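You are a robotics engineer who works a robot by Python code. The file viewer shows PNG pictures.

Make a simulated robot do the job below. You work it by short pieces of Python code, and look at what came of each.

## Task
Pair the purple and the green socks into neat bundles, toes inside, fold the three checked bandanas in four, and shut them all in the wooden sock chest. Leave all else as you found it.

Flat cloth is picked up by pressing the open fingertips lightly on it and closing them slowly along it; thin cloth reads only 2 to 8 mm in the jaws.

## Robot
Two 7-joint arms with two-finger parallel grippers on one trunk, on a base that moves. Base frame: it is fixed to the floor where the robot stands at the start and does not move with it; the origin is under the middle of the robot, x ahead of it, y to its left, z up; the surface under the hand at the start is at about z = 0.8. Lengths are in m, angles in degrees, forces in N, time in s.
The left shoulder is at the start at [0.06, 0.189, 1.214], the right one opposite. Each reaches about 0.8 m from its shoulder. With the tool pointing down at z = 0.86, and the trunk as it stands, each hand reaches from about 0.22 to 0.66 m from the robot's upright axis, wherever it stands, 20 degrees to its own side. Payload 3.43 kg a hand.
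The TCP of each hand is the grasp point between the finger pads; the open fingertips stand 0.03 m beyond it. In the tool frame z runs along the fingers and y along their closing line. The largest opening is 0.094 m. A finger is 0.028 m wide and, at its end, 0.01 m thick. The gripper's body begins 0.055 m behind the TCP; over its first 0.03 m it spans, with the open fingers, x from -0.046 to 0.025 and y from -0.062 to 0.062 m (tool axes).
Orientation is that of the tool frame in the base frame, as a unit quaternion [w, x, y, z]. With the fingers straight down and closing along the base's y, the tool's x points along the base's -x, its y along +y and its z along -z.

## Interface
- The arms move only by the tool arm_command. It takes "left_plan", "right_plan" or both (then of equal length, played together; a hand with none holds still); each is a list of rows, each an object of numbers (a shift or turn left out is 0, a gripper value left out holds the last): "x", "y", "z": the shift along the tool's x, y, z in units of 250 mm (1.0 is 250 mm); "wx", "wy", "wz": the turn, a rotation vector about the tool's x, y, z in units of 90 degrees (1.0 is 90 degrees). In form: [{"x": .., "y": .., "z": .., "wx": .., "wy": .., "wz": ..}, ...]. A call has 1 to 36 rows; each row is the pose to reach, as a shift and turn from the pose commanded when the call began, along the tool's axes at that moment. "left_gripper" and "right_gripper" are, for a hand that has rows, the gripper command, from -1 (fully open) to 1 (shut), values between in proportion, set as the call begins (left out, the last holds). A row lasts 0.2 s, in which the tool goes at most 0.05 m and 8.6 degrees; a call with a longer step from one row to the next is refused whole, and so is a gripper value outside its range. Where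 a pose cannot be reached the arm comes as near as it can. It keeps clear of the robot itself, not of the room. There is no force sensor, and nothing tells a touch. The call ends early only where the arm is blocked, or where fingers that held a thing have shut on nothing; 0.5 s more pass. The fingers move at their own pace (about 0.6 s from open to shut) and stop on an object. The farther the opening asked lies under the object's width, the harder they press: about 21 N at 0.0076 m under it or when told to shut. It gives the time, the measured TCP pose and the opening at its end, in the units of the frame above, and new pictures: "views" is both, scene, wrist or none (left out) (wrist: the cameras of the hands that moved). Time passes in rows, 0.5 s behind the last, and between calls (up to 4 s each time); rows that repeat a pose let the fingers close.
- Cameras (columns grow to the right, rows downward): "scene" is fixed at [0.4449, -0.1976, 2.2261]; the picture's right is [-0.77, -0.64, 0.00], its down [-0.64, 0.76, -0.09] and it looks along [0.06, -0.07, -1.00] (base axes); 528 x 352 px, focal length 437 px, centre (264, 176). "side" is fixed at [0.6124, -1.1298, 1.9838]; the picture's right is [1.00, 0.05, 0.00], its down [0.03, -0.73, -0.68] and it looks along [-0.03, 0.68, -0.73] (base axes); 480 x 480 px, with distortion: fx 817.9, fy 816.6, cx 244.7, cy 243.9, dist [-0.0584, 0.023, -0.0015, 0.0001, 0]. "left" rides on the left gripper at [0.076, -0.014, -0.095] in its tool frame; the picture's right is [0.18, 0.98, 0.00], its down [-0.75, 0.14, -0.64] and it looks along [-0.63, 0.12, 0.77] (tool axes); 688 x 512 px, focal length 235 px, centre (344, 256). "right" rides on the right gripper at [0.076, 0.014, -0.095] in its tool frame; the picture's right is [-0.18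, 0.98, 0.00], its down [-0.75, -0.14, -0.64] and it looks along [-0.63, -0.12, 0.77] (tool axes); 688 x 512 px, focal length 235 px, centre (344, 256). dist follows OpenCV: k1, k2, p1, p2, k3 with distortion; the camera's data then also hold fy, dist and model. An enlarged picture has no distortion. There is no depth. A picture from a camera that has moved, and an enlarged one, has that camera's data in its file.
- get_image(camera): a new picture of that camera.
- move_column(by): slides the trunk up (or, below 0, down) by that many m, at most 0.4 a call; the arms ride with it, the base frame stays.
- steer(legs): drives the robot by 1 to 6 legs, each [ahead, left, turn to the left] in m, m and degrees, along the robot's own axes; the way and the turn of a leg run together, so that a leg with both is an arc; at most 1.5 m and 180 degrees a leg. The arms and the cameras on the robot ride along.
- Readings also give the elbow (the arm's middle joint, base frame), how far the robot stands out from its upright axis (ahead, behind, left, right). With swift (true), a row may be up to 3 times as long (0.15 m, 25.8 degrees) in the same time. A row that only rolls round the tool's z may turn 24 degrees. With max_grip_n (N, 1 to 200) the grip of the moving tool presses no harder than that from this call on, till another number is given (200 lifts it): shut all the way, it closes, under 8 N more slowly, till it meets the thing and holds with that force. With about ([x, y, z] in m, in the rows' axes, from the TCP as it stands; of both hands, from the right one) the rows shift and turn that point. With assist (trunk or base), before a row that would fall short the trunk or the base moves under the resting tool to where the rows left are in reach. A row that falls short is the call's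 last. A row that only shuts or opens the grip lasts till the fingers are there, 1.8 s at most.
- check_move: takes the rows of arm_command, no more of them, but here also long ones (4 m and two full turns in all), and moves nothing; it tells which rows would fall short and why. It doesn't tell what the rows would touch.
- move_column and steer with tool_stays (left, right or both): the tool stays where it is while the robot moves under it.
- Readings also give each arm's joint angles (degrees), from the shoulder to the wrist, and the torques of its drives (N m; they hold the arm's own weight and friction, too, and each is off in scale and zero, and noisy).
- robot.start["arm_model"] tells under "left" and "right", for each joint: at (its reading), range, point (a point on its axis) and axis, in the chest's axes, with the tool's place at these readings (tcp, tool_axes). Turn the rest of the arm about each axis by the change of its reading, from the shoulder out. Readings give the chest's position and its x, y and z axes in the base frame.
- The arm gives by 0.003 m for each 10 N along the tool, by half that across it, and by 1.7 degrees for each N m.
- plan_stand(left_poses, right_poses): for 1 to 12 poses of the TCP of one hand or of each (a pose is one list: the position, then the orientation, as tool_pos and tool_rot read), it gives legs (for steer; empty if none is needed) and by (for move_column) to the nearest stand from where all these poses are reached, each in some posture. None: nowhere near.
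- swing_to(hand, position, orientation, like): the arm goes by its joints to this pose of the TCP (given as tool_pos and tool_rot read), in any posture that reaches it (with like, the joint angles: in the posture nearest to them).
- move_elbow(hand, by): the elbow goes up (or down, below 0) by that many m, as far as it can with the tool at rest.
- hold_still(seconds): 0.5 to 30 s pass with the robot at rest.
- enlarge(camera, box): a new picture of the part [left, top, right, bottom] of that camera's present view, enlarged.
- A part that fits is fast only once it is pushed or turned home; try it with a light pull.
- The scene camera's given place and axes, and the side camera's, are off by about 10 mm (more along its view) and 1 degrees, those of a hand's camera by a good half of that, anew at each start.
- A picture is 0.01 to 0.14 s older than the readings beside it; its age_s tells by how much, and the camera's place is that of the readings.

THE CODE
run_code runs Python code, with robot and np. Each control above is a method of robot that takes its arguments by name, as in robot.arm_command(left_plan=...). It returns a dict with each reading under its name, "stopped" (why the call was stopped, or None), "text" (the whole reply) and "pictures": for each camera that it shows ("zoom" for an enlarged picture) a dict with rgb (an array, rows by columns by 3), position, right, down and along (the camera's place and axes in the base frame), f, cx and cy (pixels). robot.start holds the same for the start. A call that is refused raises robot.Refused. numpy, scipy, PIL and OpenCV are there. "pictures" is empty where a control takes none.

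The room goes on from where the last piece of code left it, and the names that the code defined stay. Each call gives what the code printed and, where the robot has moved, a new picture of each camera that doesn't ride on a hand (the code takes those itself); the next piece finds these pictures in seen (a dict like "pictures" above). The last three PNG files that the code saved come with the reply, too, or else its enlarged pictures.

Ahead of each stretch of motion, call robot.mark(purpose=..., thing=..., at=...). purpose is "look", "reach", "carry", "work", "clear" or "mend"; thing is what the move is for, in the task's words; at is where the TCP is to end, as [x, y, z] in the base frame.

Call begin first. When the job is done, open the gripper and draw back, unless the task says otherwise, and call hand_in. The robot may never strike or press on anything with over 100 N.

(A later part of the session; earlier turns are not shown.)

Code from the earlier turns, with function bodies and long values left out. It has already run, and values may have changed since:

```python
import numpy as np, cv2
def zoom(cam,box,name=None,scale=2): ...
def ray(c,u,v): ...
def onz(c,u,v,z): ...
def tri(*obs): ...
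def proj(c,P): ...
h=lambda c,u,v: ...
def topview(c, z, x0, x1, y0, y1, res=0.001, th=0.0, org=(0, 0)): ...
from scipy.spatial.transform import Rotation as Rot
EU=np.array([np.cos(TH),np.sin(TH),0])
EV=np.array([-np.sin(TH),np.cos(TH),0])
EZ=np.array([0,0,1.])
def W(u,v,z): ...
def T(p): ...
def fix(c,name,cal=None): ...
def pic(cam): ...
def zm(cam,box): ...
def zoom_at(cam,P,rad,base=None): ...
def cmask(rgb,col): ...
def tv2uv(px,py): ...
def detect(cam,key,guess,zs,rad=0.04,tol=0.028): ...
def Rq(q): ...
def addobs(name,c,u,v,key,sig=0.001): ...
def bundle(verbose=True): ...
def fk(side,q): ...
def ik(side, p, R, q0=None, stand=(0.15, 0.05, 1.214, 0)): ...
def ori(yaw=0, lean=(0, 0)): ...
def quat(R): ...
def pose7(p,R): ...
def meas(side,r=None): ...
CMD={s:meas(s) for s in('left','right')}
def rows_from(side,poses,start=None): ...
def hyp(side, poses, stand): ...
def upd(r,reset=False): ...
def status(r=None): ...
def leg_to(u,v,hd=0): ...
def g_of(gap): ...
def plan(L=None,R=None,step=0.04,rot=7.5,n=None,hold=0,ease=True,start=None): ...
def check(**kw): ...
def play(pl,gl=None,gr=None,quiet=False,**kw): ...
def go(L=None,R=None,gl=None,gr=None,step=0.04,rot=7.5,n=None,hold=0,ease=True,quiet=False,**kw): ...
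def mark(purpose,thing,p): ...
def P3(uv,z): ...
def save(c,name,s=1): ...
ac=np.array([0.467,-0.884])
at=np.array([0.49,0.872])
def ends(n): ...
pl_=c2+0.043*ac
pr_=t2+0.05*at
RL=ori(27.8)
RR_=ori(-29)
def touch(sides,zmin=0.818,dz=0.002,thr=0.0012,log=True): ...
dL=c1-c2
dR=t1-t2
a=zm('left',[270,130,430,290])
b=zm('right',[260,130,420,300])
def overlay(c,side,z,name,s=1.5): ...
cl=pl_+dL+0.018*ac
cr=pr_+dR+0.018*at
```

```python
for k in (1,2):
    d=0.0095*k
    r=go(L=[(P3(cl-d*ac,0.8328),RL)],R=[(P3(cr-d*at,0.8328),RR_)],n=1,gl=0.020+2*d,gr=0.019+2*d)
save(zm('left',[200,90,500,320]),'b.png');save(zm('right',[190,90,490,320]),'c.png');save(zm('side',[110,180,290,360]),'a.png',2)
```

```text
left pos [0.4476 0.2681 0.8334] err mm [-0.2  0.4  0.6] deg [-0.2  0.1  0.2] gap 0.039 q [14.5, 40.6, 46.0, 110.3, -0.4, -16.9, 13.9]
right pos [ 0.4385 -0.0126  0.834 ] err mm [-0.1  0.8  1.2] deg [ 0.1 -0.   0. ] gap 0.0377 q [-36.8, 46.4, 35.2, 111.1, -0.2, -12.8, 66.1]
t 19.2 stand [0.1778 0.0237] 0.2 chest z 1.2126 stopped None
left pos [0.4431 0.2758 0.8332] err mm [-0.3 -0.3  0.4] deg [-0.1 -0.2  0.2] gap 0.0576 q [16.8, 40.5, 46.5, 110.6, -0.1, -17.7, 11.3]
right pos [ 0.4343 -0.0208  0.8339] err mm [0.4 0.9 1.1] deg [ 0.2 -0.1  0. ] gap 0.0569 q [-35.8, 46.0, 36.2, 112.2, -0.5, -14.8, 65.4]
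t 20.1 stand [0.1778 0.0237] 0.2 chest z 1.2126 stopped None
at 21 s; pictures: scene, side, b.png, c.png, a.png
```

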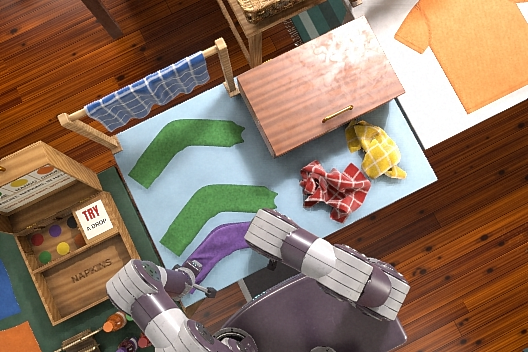

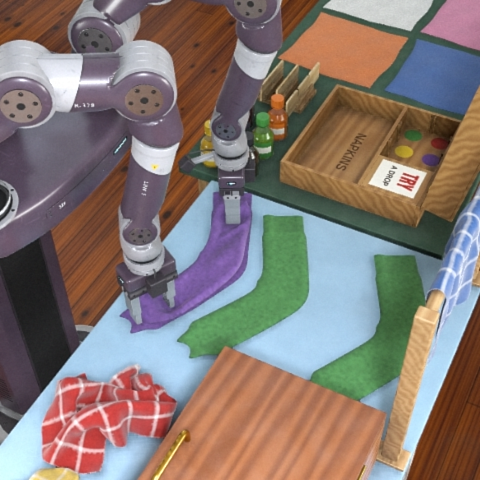

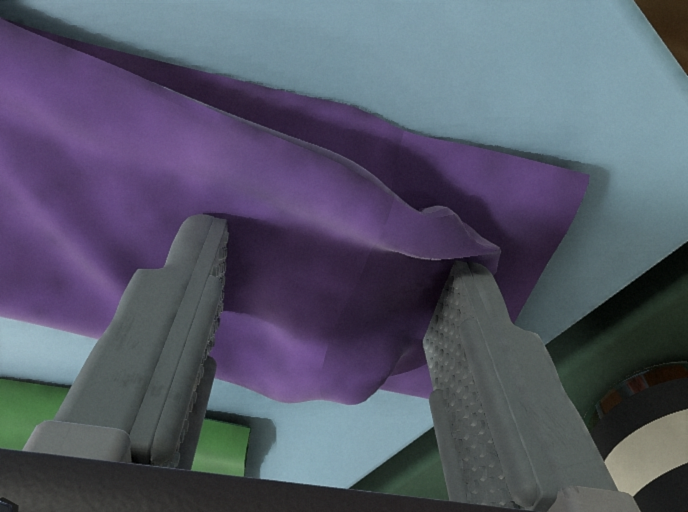

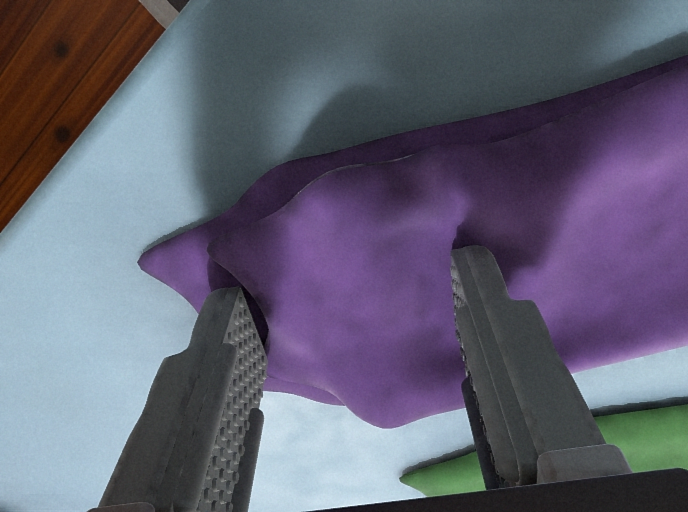

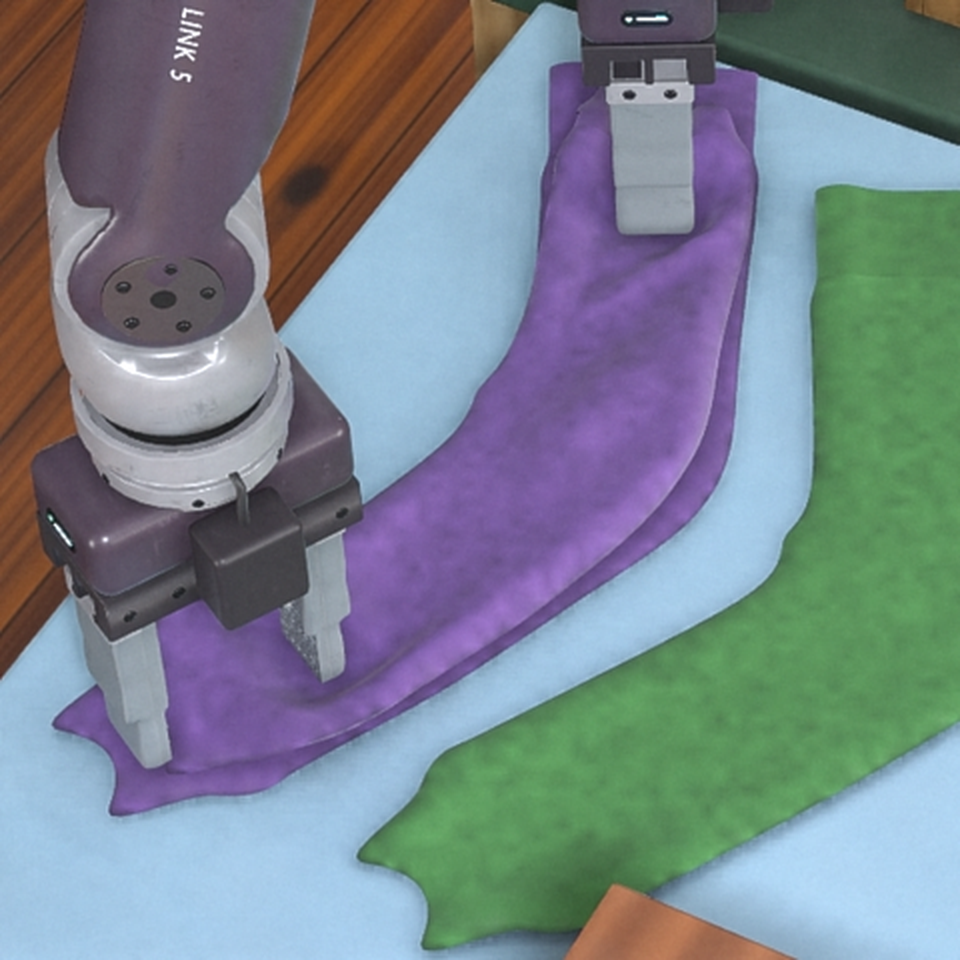

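```python
cg2,tg2=ends('G2');cg1,tg1=ends('G1')
gl_=cg2+0.038*ac;gr_=tg2+0.047*at
RL2=ori(27.8,(4,0));RR2=ori(-29,(4,0))
def tipat(uv,ztip,R): return P3(uv,ztip)-0.03*R[:,2]
pL,pR=CMD['left'][0],CMD['right'][0]
kw=dict(L=[(pL+[0.003,0,0.035],RL),(P3(pL[:2]+[0.08,0],0.89),RL),(P3(gl_+[-0.05,0],0.89),RL2),(tipat(gl_,0.825,RL2),RL2),(tipat(gl_,0.806,RL2),RL2)],
        R=[(pR+[0.003,0,0.035],RR_),(P3(pR[:2]+[0.08,0],0.89),RR_),(P3(gr_+[-0.05,0],0.89),RR2),(tipat(gr_,0.825,RR2),RR2),(tipat(gr_,0.806,RR2),RR2)])
check(**kw)
check(L=[(tipat(gl_+0.016*ac,0.799,RL2),RL2)],R=[(tipat(gr_+0.016*at,0.799,RR2),RR2)])
for lean in (6,9):
    a_,b_=ori(27.8,(lean,0)),ori(-29,(lean,0))
    check(L=[(tipat(gl_+0.016*ac,0.799,a_),a_)],R=[(tipat(gr_+0.016*at,0.799,b_),b_)])
```

```text
13 rows: every row is in reach
11 rows: every row is in reach
11 rows: right hand would fall short: row 5, 6, 7, 8, 9, 10, 11 (row 5: the arm can't take that pose from this posture; short by 0.034 m and 1.0 degrees; another posture of the arm reaches the last pose; with assist the robot looks for a place from which the rows are in reach)
11 rows: left hand would fall short: row 6, 7, 8, 9, 10, 11 (row 6: the arm can't take that pose from this posture; short by 0.035 m and 1.0 degrees; another posture of the arm reaches the last pose; with assist the robot looks for a place from which the rows are in reach)
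at 21 s; pictures: scene, side
```

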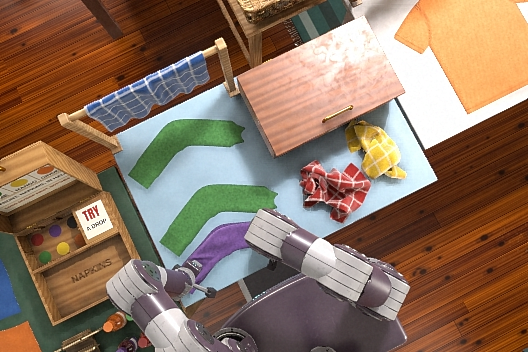

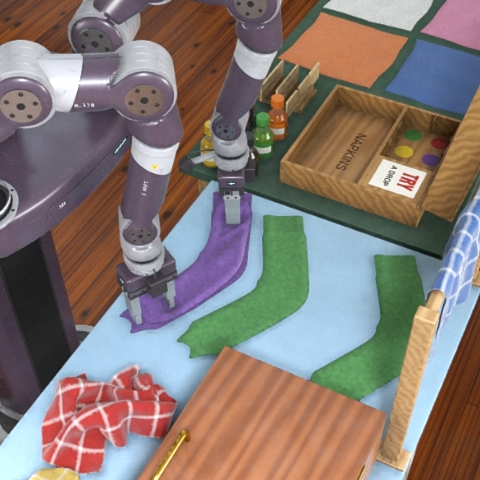

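```python
def oy(yaw,pitch=0,roll=0):
    # pitch>0: fingers point away from the camera side; roll>0: fingers point toward tool +y
    return ori(yaw)@Rot.from_euler('y',-pitch,degrees=True).as_matrix()@Rot.from_euler('x',-roll,degrees=True).as_matrix()
print(oy(0,10)[:,2],oy(0,0,10)[:,2])
for pt in (0,3,5,7):
    RL2,RR2=oy(27.8,pt),oy(-29,pt)
    kw=dict(L=[(pL+[0.003,0,0.035],RL),(P3(pL[:2]+[0.08,0],0.89),RL),(P3(gl_+[-0.05,0],0.89),RL2),(tipat(gl_,0.825,RL2),RL2),(tipat(gl_,0.7995,RL2),RL2)],
        R=[(pR+[0.003,0,0.035],RR_),(P3(pR[:2]+[0.08,0],0.89),RR_),(P3(gr_+[-0.05,0],0.89),RR2),(tipat(gr_,0.825,RR2),RR2),(tipat(gr_,0.7995,RR2),RR2)])
    k2=dict(L=kw['L']+[(tipat(gl_+0.016*ac,0.799,RL2),RL2)],R=kw['R']+[(tipat(gr_+0.016*at,0.799,RR2),RR2)])
    if 'every row' in check(**k2): break
else: raise SystemExit
print('pitch',pt)
mark('reach','green sock',kw['R'][-1][0])
pl=plan(L=kw['L'][:-1]+[(tipat(gl_,0.807,RL2),RL2)],R=kw['R'][:-1]+[(tipat(gr_,0.807,RR2),RR2)])
play({s:pl[s][:2] for s in pl},quiet=True)
play({s:pl[s][2:] for s in pl},gl=0.036,gr=0.036)
save(zm('left',[200,90,500,320]),'b.png');save(zm('right',[190,90,490,320]),'c.png');save(zm('side',[110,180,290,360]),'a.png',2)
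```

```text
[ 0.1736  0.     -0.9848] [ 0.      0.1736 -0.9848]
13 rows: left hand would fall short: row 11, 12, 13 (row 11: joint 6 at its end (1 is at the shoulder); short by 0.006 m and 0.0 degrees; no clear posture reaches the last pose from here; it does with the base 0.1 m ahead and 0.0 to the left; it does with the tool turned by [2.0, -30.0, 0.0] degrees about the base axes; with assist the robot looks for a place from which the rows are in reach)
right hand would fall short: row 11, 12, 13 (row 11: joint 6 at its end (1 is at the shoulder); short by 0.01 m and 0.0 degrees; no clear posture reaches the last pose from here; it does with the base 0.1 m ahead and 0.0 to the left; it does with the tool turned by [-4.0, -30.0, 0.0] degrees about the base axes; with assist the robot looks for a place from which the rows are in reach)
13 rows: right hand would fall short: row 13 (row 13: joint 6 at its end (1 is at the shoulder); short by 0.016 m and 0.0 degrees; no clear posture reaches the last pose from here; it does with the base 0.1 m ahead and 0.0 to the left; it does with the tool turned by [18.0, -24.0, 2.0] degrees about the base axes; with assist the robot looks for a place from which the rows are in reach)
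13 rows: right hand would fall short: row 13 (row 13: joint 6 at its end (1 is at the shoulder); short by 0.006 m and 0.0 degrees; the last pose is in reach with the trunk moved by -0.05 m; with assist the robot looks for a place from which the rows are in reach)
13 rows: every row is in reach
pitch 7
left pos [0.7979 0.273  0.8367] err mm [-0.4  0.4 -0.1] deg [0.  0.3 0.2] gap 0.036 q [5.0, 83.2, 6.3, 42.6, -4.1, 41.6, 25.8]
right pos [ 0.788  -0.026   0.8372] err mm [-1.   0.6  0.4] deg [-0.1  0.1 -0. ] gap 0.0357 q [-15.9, 88.0, 0.2, 41.6, -7.1, 45.4, 49.7]
t 24.8 stand [0.1777 0.0236] 0.2 chest z 1.2124 stopped None
at 25 s; pictures: scene, side, b.png, c.png, a.png
```

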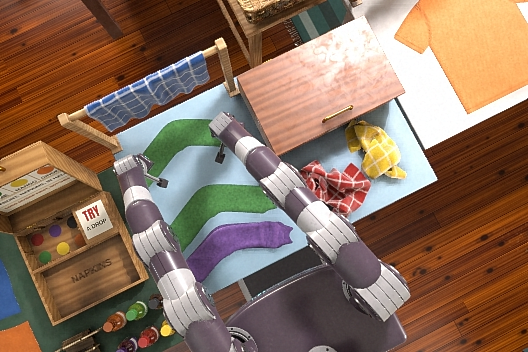

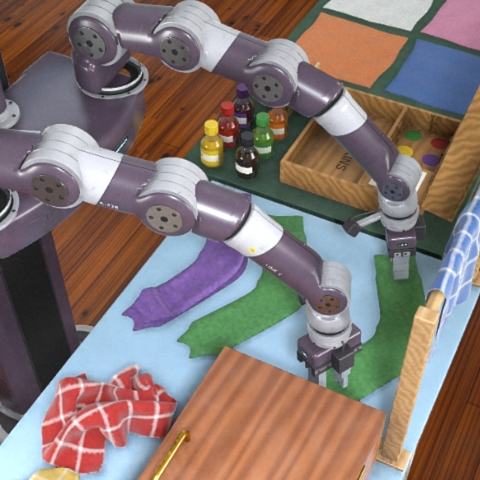

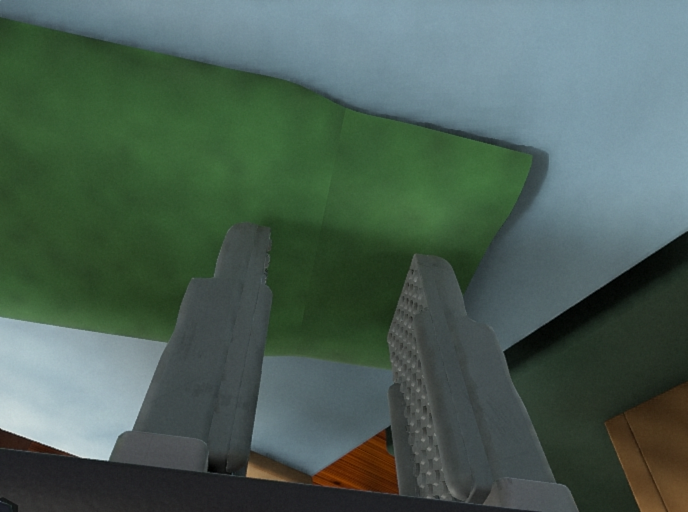

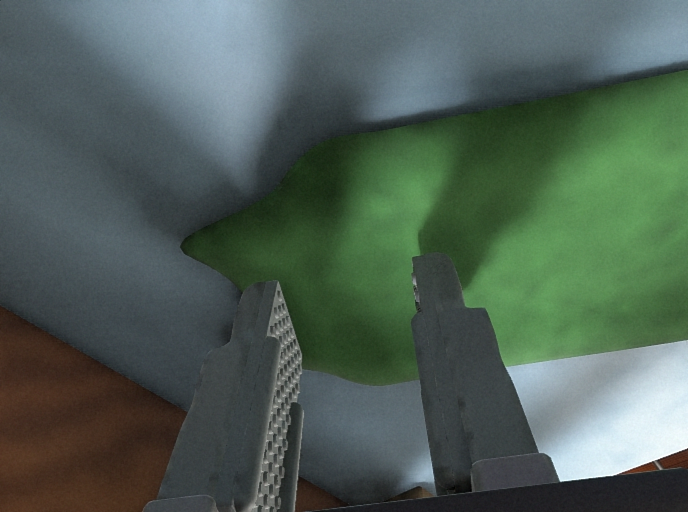

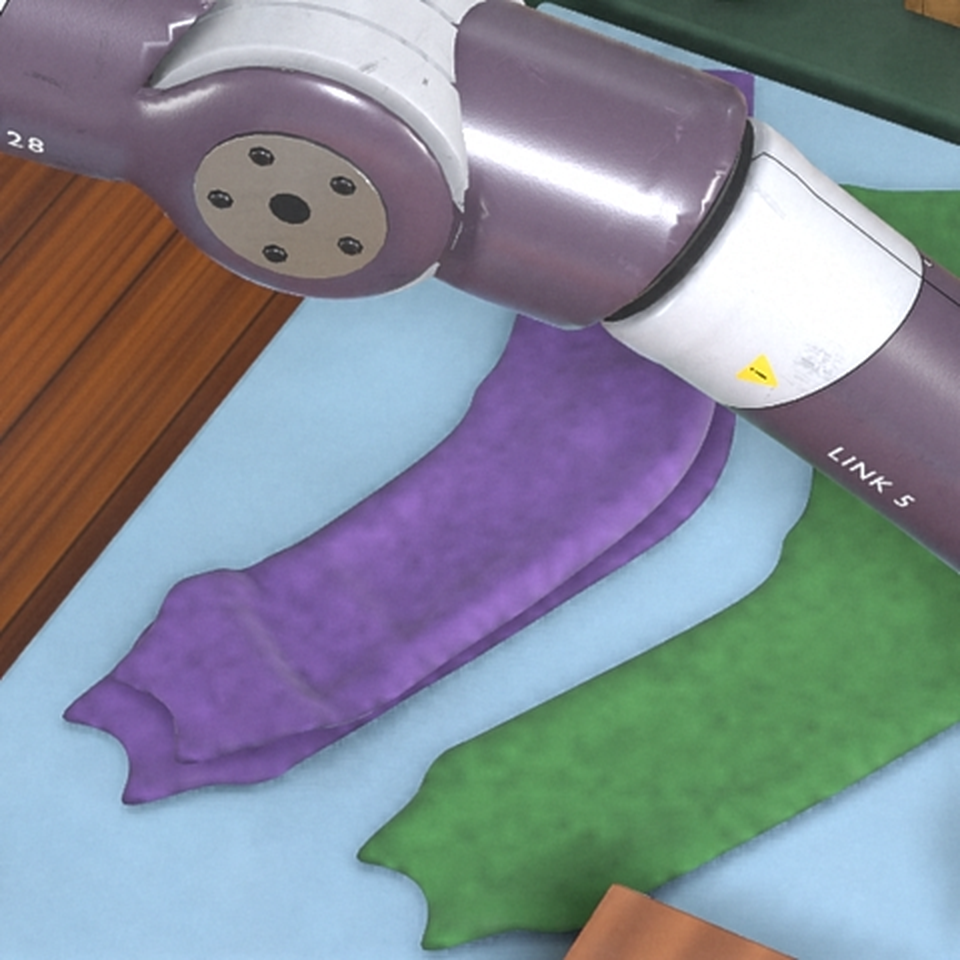

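```python
r=go(L=[(tipat(gl_,0.8005,RL2),RL2)],R=[(tipat(gr_,0.8005,RR2),RR2)],n=2)
eL=meas('left')[0][2]-CMD['left'][0][2];eR=meas('right')[0][2]-CMD['right'][0][2]
need=[s for s,e in(('left',eL),('right',eR)) if e<0.0011]
if need: touch(need,zmin=0.822,dz=0.002,thr=0.0011)
zl=meas('left')[0][2]-0.0014;zr=meas('right')[0][2]-0.0014
pl2=tipat(gl_+0.016*ac,0.8,RL2);pl2[2]=zl;pr2=tipat(gr_+0.016*at,0.8,RR2);pr2[2]=zr
r=go(L=[(pl2,RL2)],R=[(pr2,RR2)],n=3,ease=False,hold=1,gl=0,gr=0,max_grip_n=20)
save(zm('left',[200,90,500,320]),'b.png');save(zm('right',[190,90,490,320]),'c.png')
```

```text
left pos [0.7984 0.2733 0.8305] err mm [0.1 0.7 0.2] deg [-0.1  0.2  0. ] gap 0.036 q [5.0, 84.7, 5.9, 41.4, -4.1, 41.7, 25.7]
right pos [ 0.7888 -0.0258  0.8305] err mm [-0.2  0.7  0.2] deg [-0.2 -0.  -0. ] gap 0.0356 q [-15.9, 89.9, -0.4, 39.8, -7.0, 45.8, 49.6]
t 25.7 stand [0.1778 0.0237] 0.2 chest z 1.2124 stopped None
left cmd 0.8283 meas 0.83 err [0.1 0.3 1.7] [-15.11, -8.65, -3.33]
right cmd 0.8283 meas 0.8303 err [-0.1  0.8  2. ] [-16.51, -9.6, -3.55]
left pos [0.8058 0.2594 0.8302] err mm [0.  0.9 1.6] deg [-0.3 -0.1  0.1] gap 0.0069 q [3.6, 87.4, 4.1, 38.2, -3.8, 43.8, 26.9]
right pos [ 0.7975 -0.0121  0.8301] err mm [0.7 0.5 1.2] deg [ 0.1  0.2 -0.1] gap 0.0035 q [-16.9, 98.4, -6.0, 29.4, -6.1, 53.5, 49.5]
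t 27.0 stand [0.1778 0.0237] 0.2 chest z 1.2126 stopped None
at 27 s; pictures: scene, side, b.png, c.png
```

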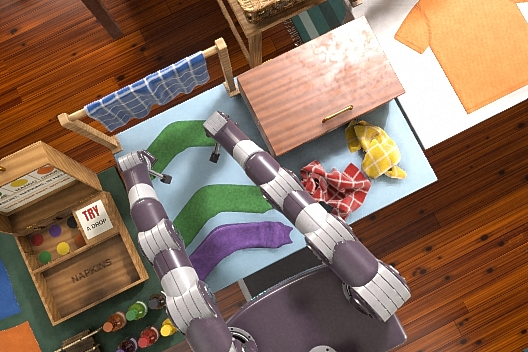

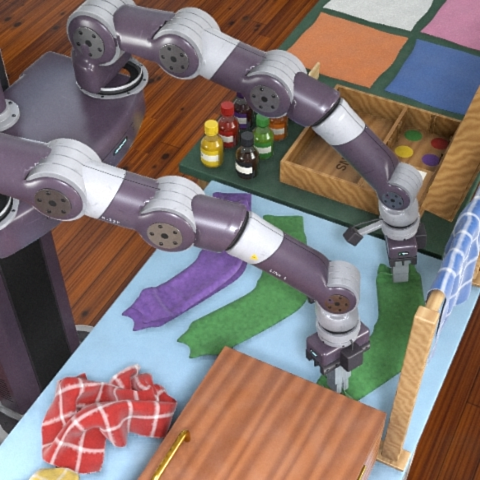

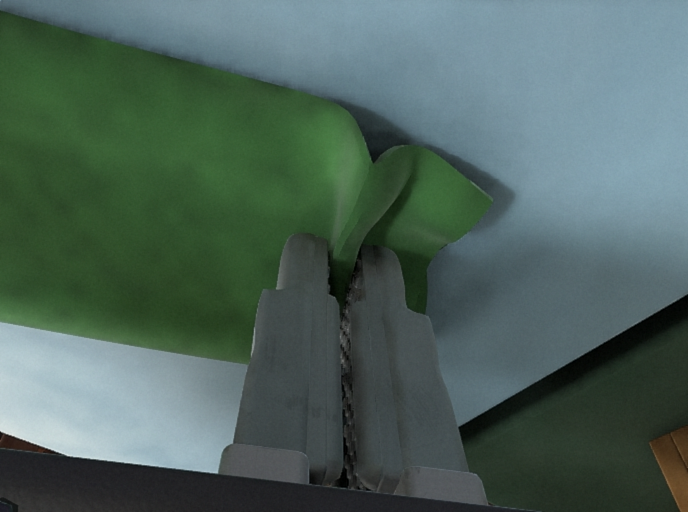

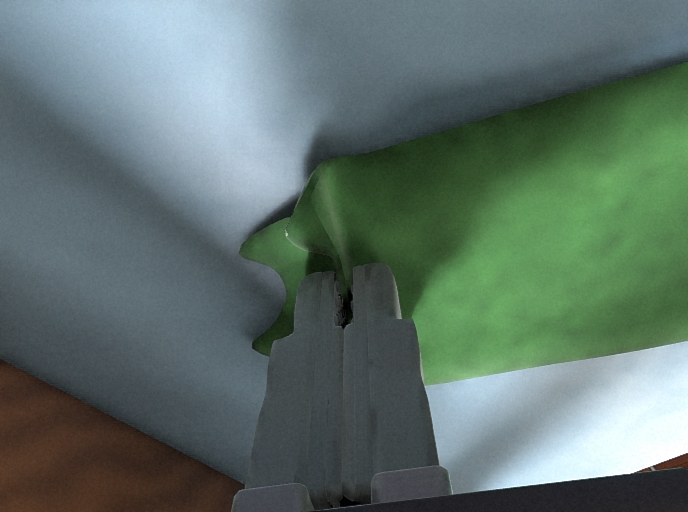

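```python
dL=cg1-cg2;dR=tg1-tg2
tl=gl_+0.016*ac+dL;tr=gr_+0.016*at+dR
arc=[(0.20,0.885),(0.13,0.935),(0.068,0.94),(0.036,0.917),(0.013,0.882),(0.002,0.852),(0,0.8335)]
kw=dict(L=[(P3(tl+[du,0],z),RL) for du,z in arc],R=[(P3(tr+[du,0],z),RR_) for du,z in arc],step=0.025)
if 'every row' in check(**kw):
    mark('carry','green sock',P3(tr,0.8335))
    r=go(**kw)
    save(pic('left'),'b.png');save(pic('right'),'c.png');save(zm('side',[150,180,350,380]),'a.png',2)
```

```text
16 rows: every row is in reach
left pos [0.5684 0.2601 0.8346] err mm [-0.8 -0.1  1.1] deg [-0.1 -0.1  0.3] gap 0.0068 q [8.0, 47.7, 36.0, 91.8, 0.4, 4.4, 19.6]
right pos [ 0.5601 -0.0132  0.8338] err mm [-0.9  0.7  0.3] deg [ 0.1 -0.2 -0.2] gap 0.0035 q [-25.0, 53.9, 26.1, 93.6, 0.1, 6.0, 54.2]
t 30.7 stand [0.1778 0.0237] 0.2 chest z 1.2173 stopped None
at 31 s; pictures: scene, side, b.png, c.png, a.png
```

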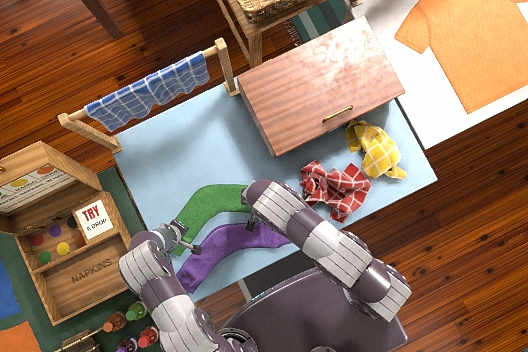

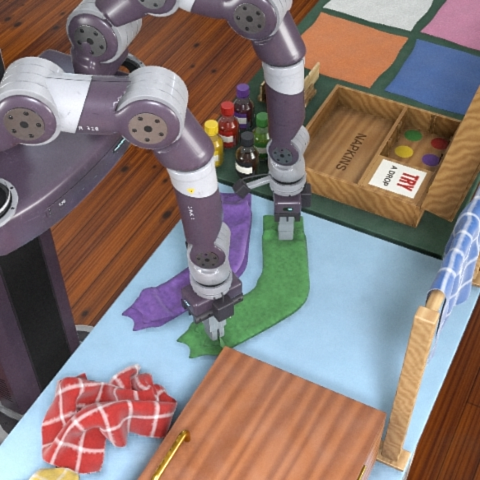

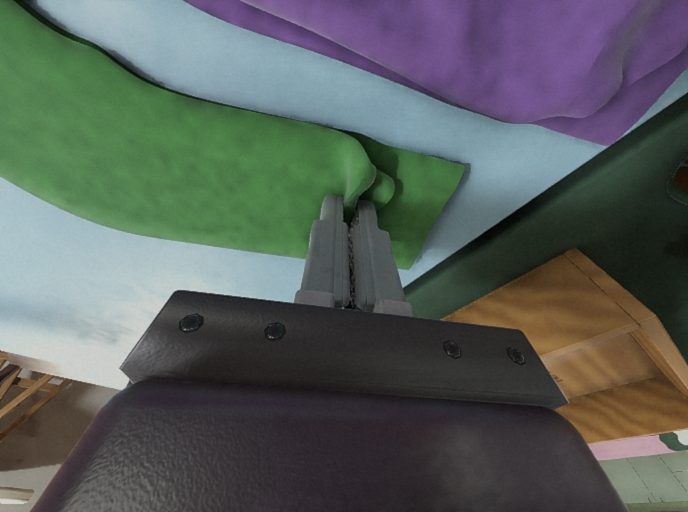

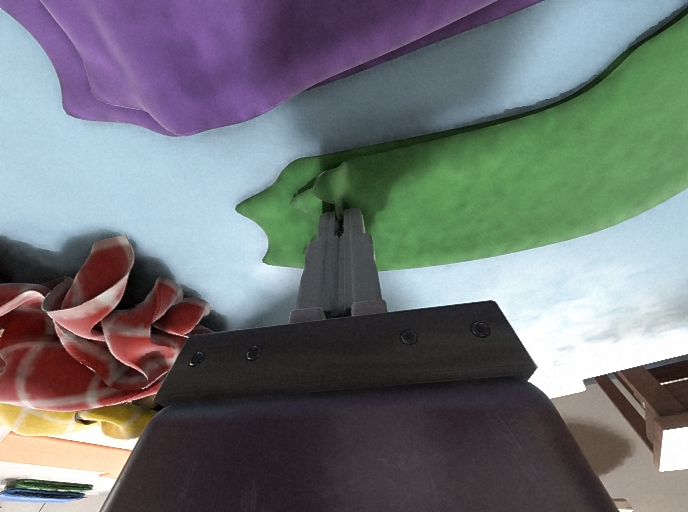

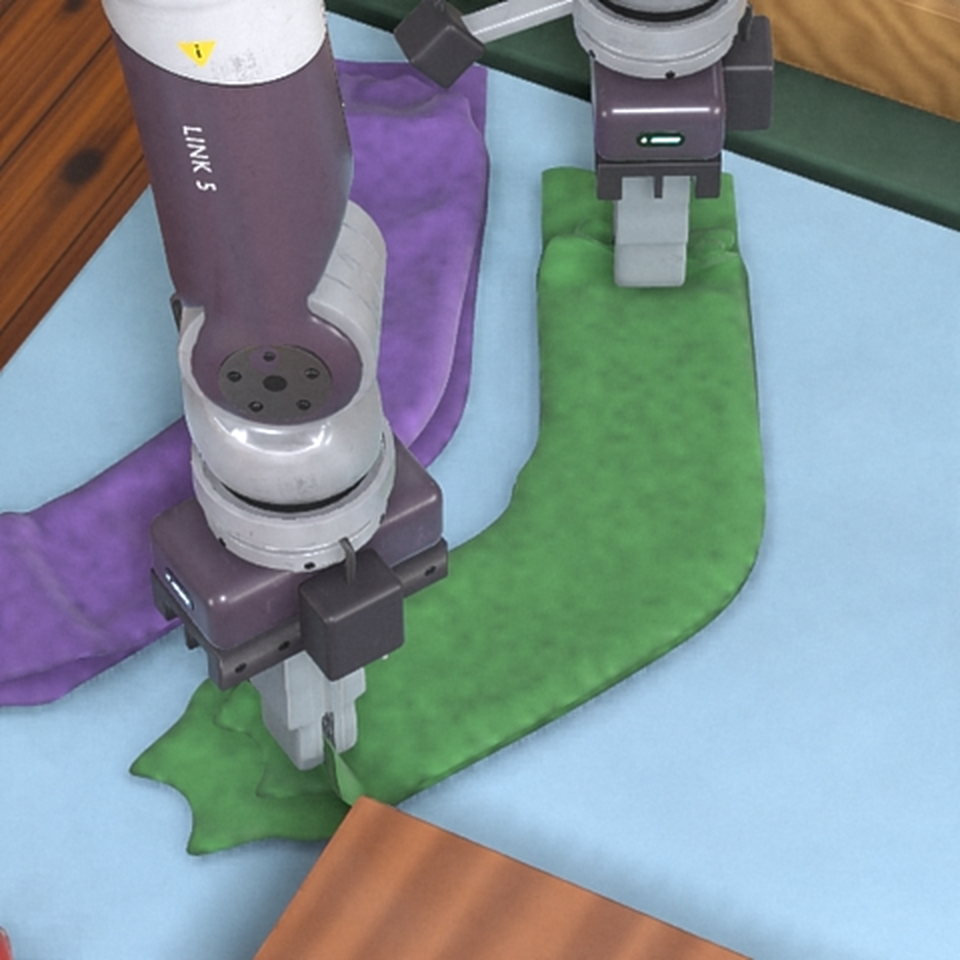

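```python
mark('work','green socks',P3(tr-0.015*at,0.8325))
for gap,d in ((0.021,0.007),(0.040,0.015)):
    r=go(L=[(P3(tl-d*ac,0.8330),RL)],R=[(P3(tr-d*at,0.8325),RR_)],n=1,gl=gap+0.001,gr=gap-0.001)
save(zm('left',[200,90,500,320]),'b.png');save(zm('right',[190,90,490,320]),'c.png');save(zm('side',[150,180,350,380]),'a.png',2)
```

```text
left pos [0.5657 0.267  0.8333] err mm [-0.3  0.6  0.3] deg [-0.1 -0.1  0.3] gap 0.0217 q [9.2, 47.7, 36.2, 92.0, 1.3, 4.0, 17.5]
right pos [ 0.5572 -0.0189  0.833 ] err mm [-0.4  1.1  0.5] deg [ 0.2 -0.4 -0.2] gap 0.0192 q [-24.3, 53.4, 26.8, 94.5, 0.5, 4.8, 53.0]
t 31.7 stand [0.1778 0.0237] 0.2 chest z 1.2172 stopped None
left pos [0.5619 0.274  0.8334] err mm [-0.4  0.6  0.4] deg [-0.2  0.1  0.3] gap 0.0407 q [10.5, 47.4, 36.6, 92.3, 2.2, 3.7, 15.2]
right pos [ 0.5529 -0.0259  0.8332] err mm [-0.7  1.1  0.7] deg [-0.1 -0.2 -0.2] gap 0.0393 q [-23.7, 52.8, 27.5, 95.5, -2.7, 4.0, 55.7]
t 32.9 stand [0.1778 0.0237] 0.2 chest z 1.2171 stopped None
at 33 s; pictures: scene, side, b.png, c.png, a.png
```

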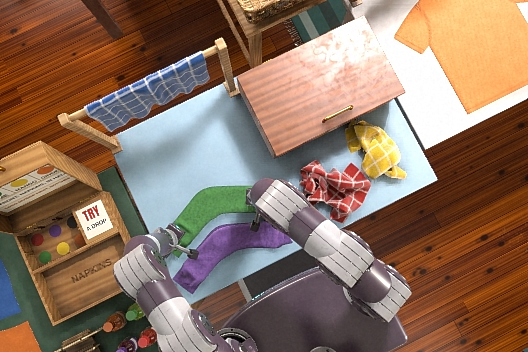

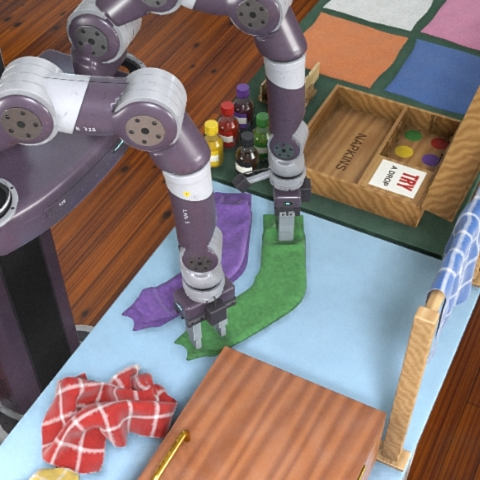

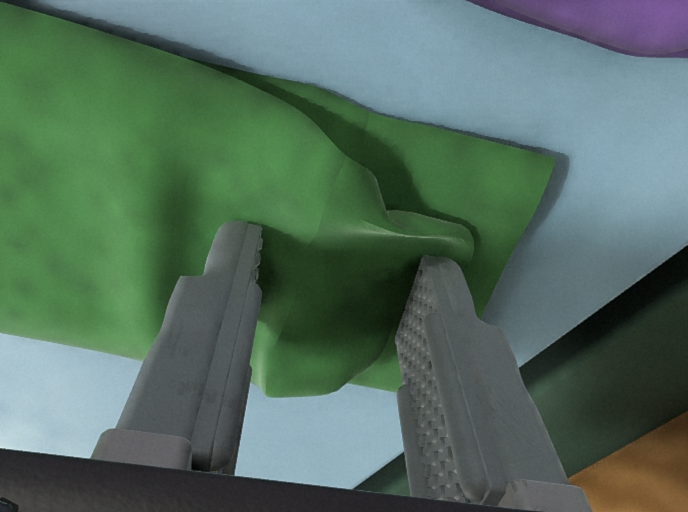

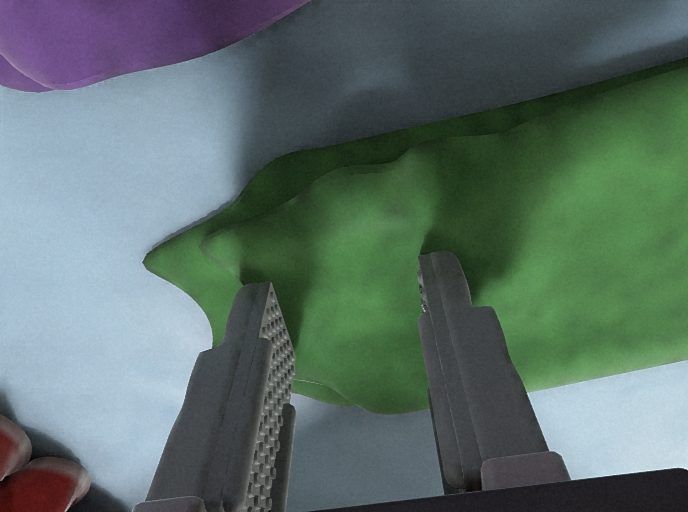

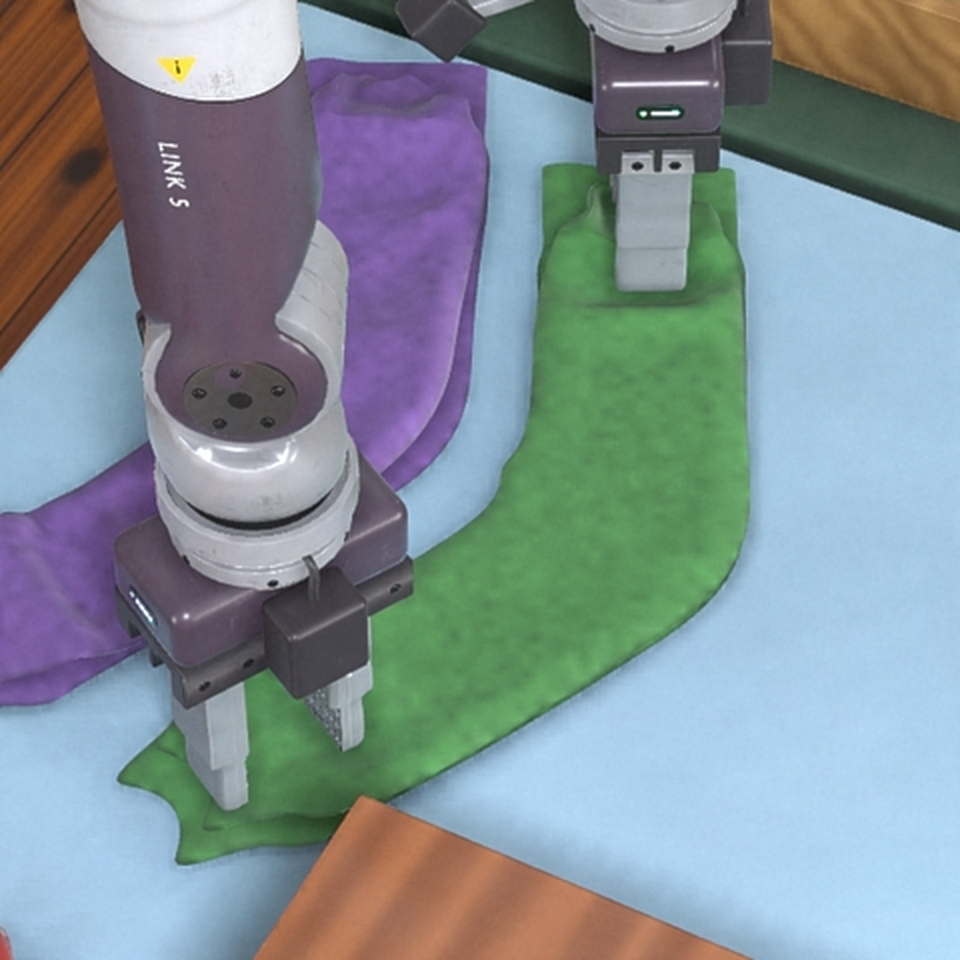

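```python
pL,pR=CMD['left'][0],CMD['right'][0]
gt=tg1+0.03*at
kw=dict(L=[(pL+[0,0,0.04],RL),(np.array([0.57,0.20,0.90]),oy(12)),(P3(gt+[0.01,0.06],0.895),oy(-22)),(P3(gt,0.865),oy(-29))],
        R=[(pR+[0,-0.005,0.05],RR_),(np.array([0.52,-0.14,0.96]),oy(-18)),(np.array([0.52,-0.29,1.03]),oy(-4)),(np.array([0.52,-0.33,1.04]),oy(0))])
if 'every row' in check(**kw):
    mark('reach','green socks',P3(gt,0.865))
    go(**kw)
    save(pic('left'),'b.png');save(zm('side',[110,170,350,410]),'a.png',2)
```

```text
13 rows: every row is in reach
left pos [ 0.5453 -0.0426  0.8642] err mm [ 0.5  0.1 -0.8] deg [ 0.1 -0.   0.2] gap 0.0407 q [-39.6, 50.0, 28.6, 83.5, -0.3, 17.9, 11.0]
right pos [ 0.5194 -0.3306  1.0391] err mm [-0.6 -0.6 -0.9] deg [-0.   0.1 -0.3] gap 0.0393 q [30.3, 18.7, 18.9, 116.0, -0.2, 26.3, -29.7]
t 36.6 stand [0.1778 0.0237] 0.2 chest z 1.2171 stopped None
at 37 s; pictures: scene, side, b.png, a.png
```

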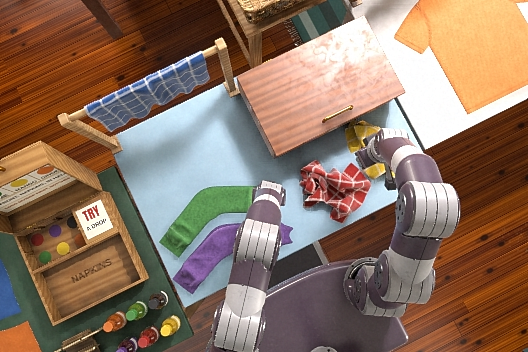

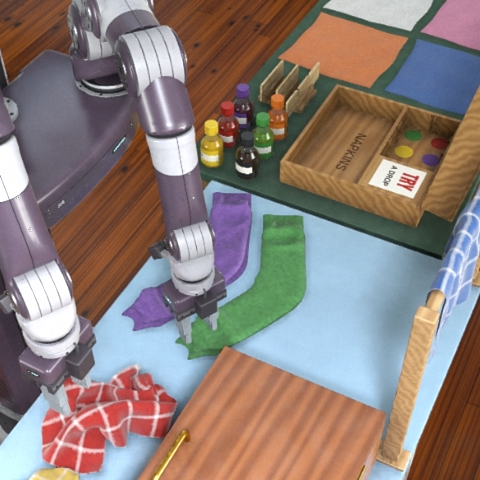

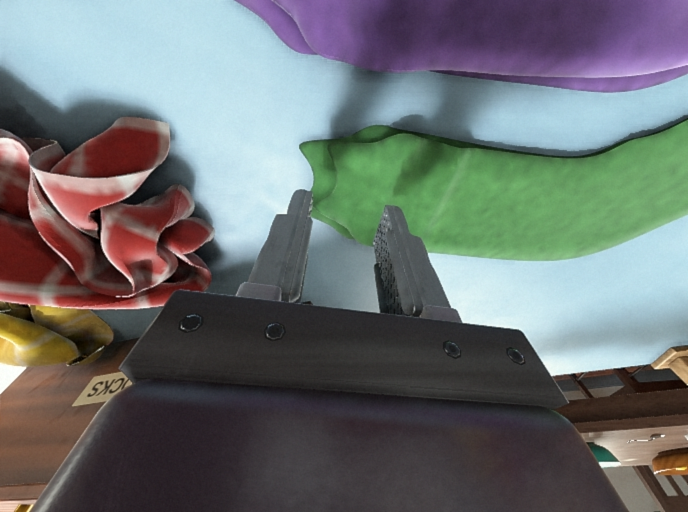

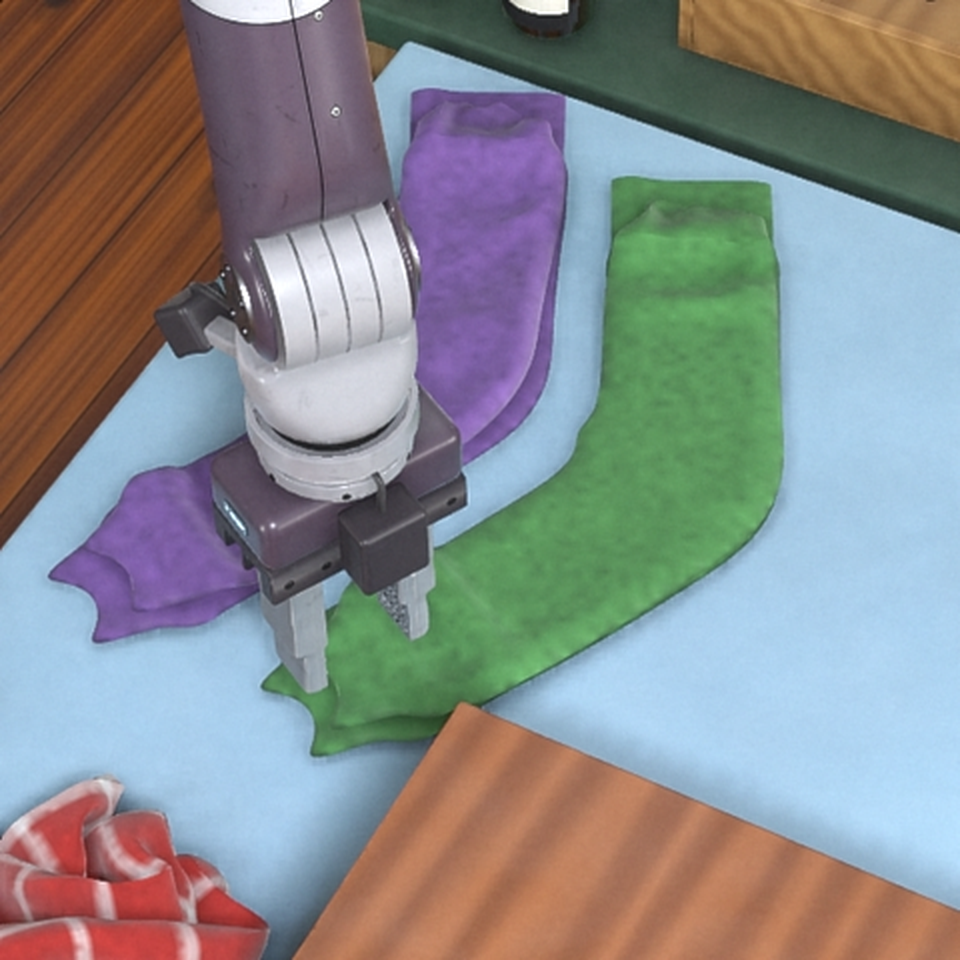

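```python
def tv(cam,z,u0,u1,v0,v1,res=0.0005,grid=0.02,tiles=2,pts=None):
    c=pic(cam);H,Wd=c['rgb'].shape[:2]
    U=np.arange(u1,u0,-res);V=np.arange(v1,v0,-res);uu,vv=np.meshgrid(U,V,indexing='ij')
    P=uu[...,None]*EU+vv[...,None]*EV+z*EZ
    q0=proj(c,P);front=((P-c['position'])@c['along'])>0.01
    out=np.zeros(P.shape[:2]+(3,),np.uint8)
    for ii in np.array_split(np.arange(len(U)),tiles):
        for jj in np.array_split(np.arange(len(V)),tiles):
            sl=np.ix_(ii,jj);qq=q0[sl][front[sl]]
            ok=(qq[:,0]>0)&(qq[:,0]<Wd)&(qq[:,1]>0)&(qq[:,1]<H)
            if ok.sum()<10: continue
            lo=np.clip(qq[ok].min(0)-2,0,[Wd,H]);hi=np.clip(qq[ok].max(0)+2,0,[Wd,H])
            try: zc=zm(cam,[int(lo[0]),int(lo[1]),int(hi[0]),int(hi[1])])
            except Exception as e: zc=c
            q=proj(zc,P[sl]).astype(np.float32)
            t=cv2.remap(zc['rgb'],q[...,0].copy(),q[...,1].copy(),cv2.INTER_LINEAR);t[~front[sl]]=0
            out[sl]=t
    raw=out.copy()
    px=lambda u,v:(int(round((v1-v)/res)),int(round((u1-u)/res)))
    if grid:
        for u in np.arange(np.ceil(u0/grid)*grid,u1,grid):
            for v in np.arange(np.ceil(v0/grid)*grid,v1,grid):
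                big=abs(u*10-round(u*10))<1e-6 and abs(v*10-round(v*10))<1e-6
                cv2.circle(out,px(u,v),3 if big else 1,(255,0,0) if big else (0,0,0),-1)
            cv2.putText(out,'%.2f'%u,(2,px(u,0)[1]+4),0,0.38,(255,255,0),1)
        for k,v in enumerate(np.arange(np.ceil(v0/grid)*grid,v1,grid)):
            if grid/res>=38 or k%2==0: cv2.putText(out,'%.2f'%v,(px(0,v)[0]-15,12),0,0.38,(255,255,0),1)
    for p in (pts if pts is not None else []): cv2.drawMarker(out,px(p[0],p[1]),(255,0,255),cv2.MARKER_CROSS,12,1)
    tv.raw=raw
    return out
save(tv('left',0.805,0.46,0.70,-0.12,0.16,0.0003),'a.png')
save(tv('scene',0.805,0.35,0.72,-0.12,0.36,0.0005),'b.png')
```

```text
at 37 s; pictures: a.png, b.png
```

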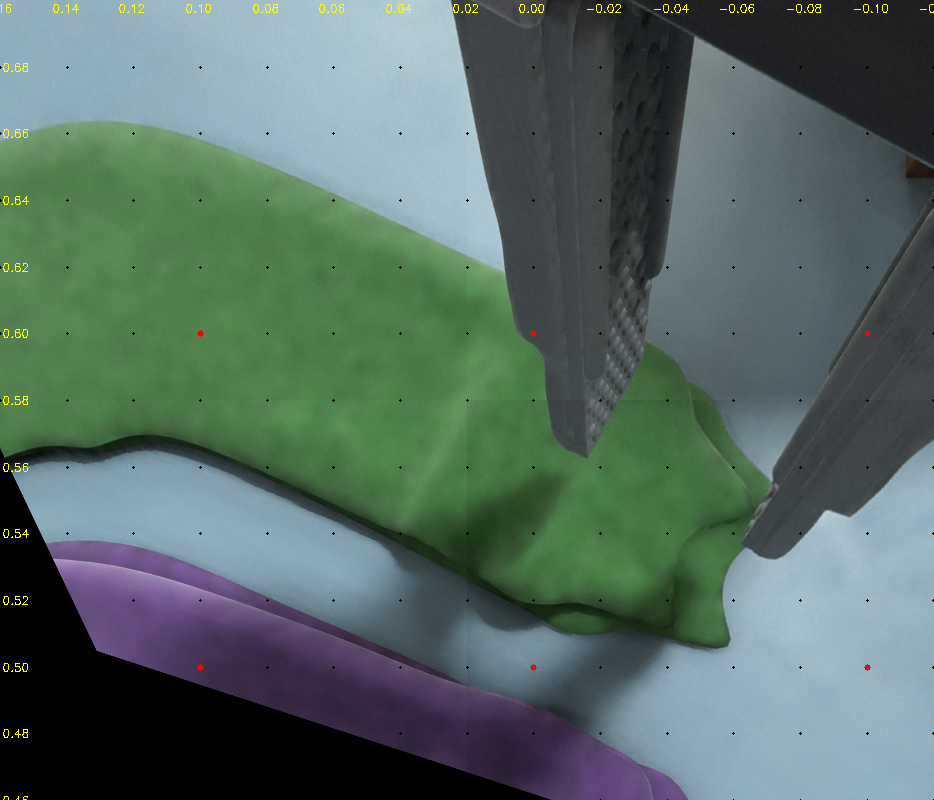

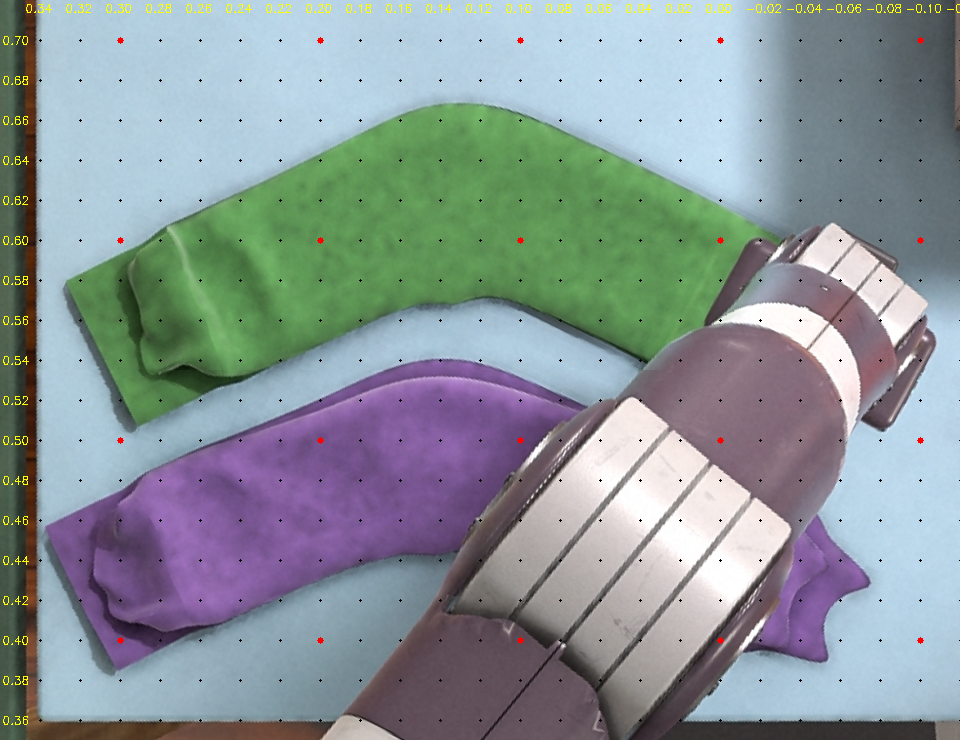

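```python
def pinch(side,c,yaw,gap,ztip,inward,thing,pitch=0,via=None,press=0.0013,zmin=0.822,shift=None,force=20):
    # c: centre of the open jaws (u,v); inward: unit vector toward the finger that stays put
    R=oy(yaw,pitch);K='L' if side=='left' else 'R';G='gl' if side=='left' else 'gr'
    p=tipat(c,ztip,R)
    mark('reach',thing,p)
    way=(via or [])+[(p+[0,0,0.012],R),(p,R)]
    r=go(**{K:way,G:gap},step=0.025,quiet=True)
    e=meas(side)[0][2]-CMD[side][0][2];print('first touch err',round(e*1000,1))
    if e<0.0009: touch([side],zmin=zmin,dz=0.0018,thr=0.0009)
    sh=(gap-0.006)/2 if shift is None else shift
    p2=tipat(np.array(c)+sh*np.array(inward),ztip,R);p2[2]=meas(side)[0][2]-press
    n=max(2,int(round(gap/0.011)))
    return go(**{K:[(p2,R)],G:0},n=n,ease=False,hold=1,max_grip_n=force)
a_t=np.array([0.44,0.898]);toe=np.array([0.527,-0.068])
r=pinch('left',toe+0.049*a_t+[0.002,0],-26,0.040,0.8025,a_t,'green socks')
save(zm('left',[200,90,500,320]),'b.png');save(zm('side',[150,250,280,380]),'a.png',1.5)
```

```text
first touch err 0.0
left cmd 0.8307 meas 0.8318 err [0.7 0.5 1.1] [-12.21, -6.58, -1.48]
left pos [ 0.5586 -0.0095  0.8318] err mm [ 0.6 -0.8  1.3] deg [-0.2 -0.1  0.1] gap 0.0062 q [-34.5, 54.2, 30.2, 81.4, 0.3, 13.9, 8.2]
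right pos [ 0.5191 -0.3307  1.039 ] err mm [-0.9 -0.7 -1. ] deg [-0.   0.1 -0.3] gap 0.0393 q [30.3, 18.8, 18.9, 116.0, -0.2, 26.3, -29.7]
t 39.5 stand [0.1777 0.0236] 0.2 chest z 1.2171 stopped None
at 40 s; pictures: scene, side, b.png, a.png
```

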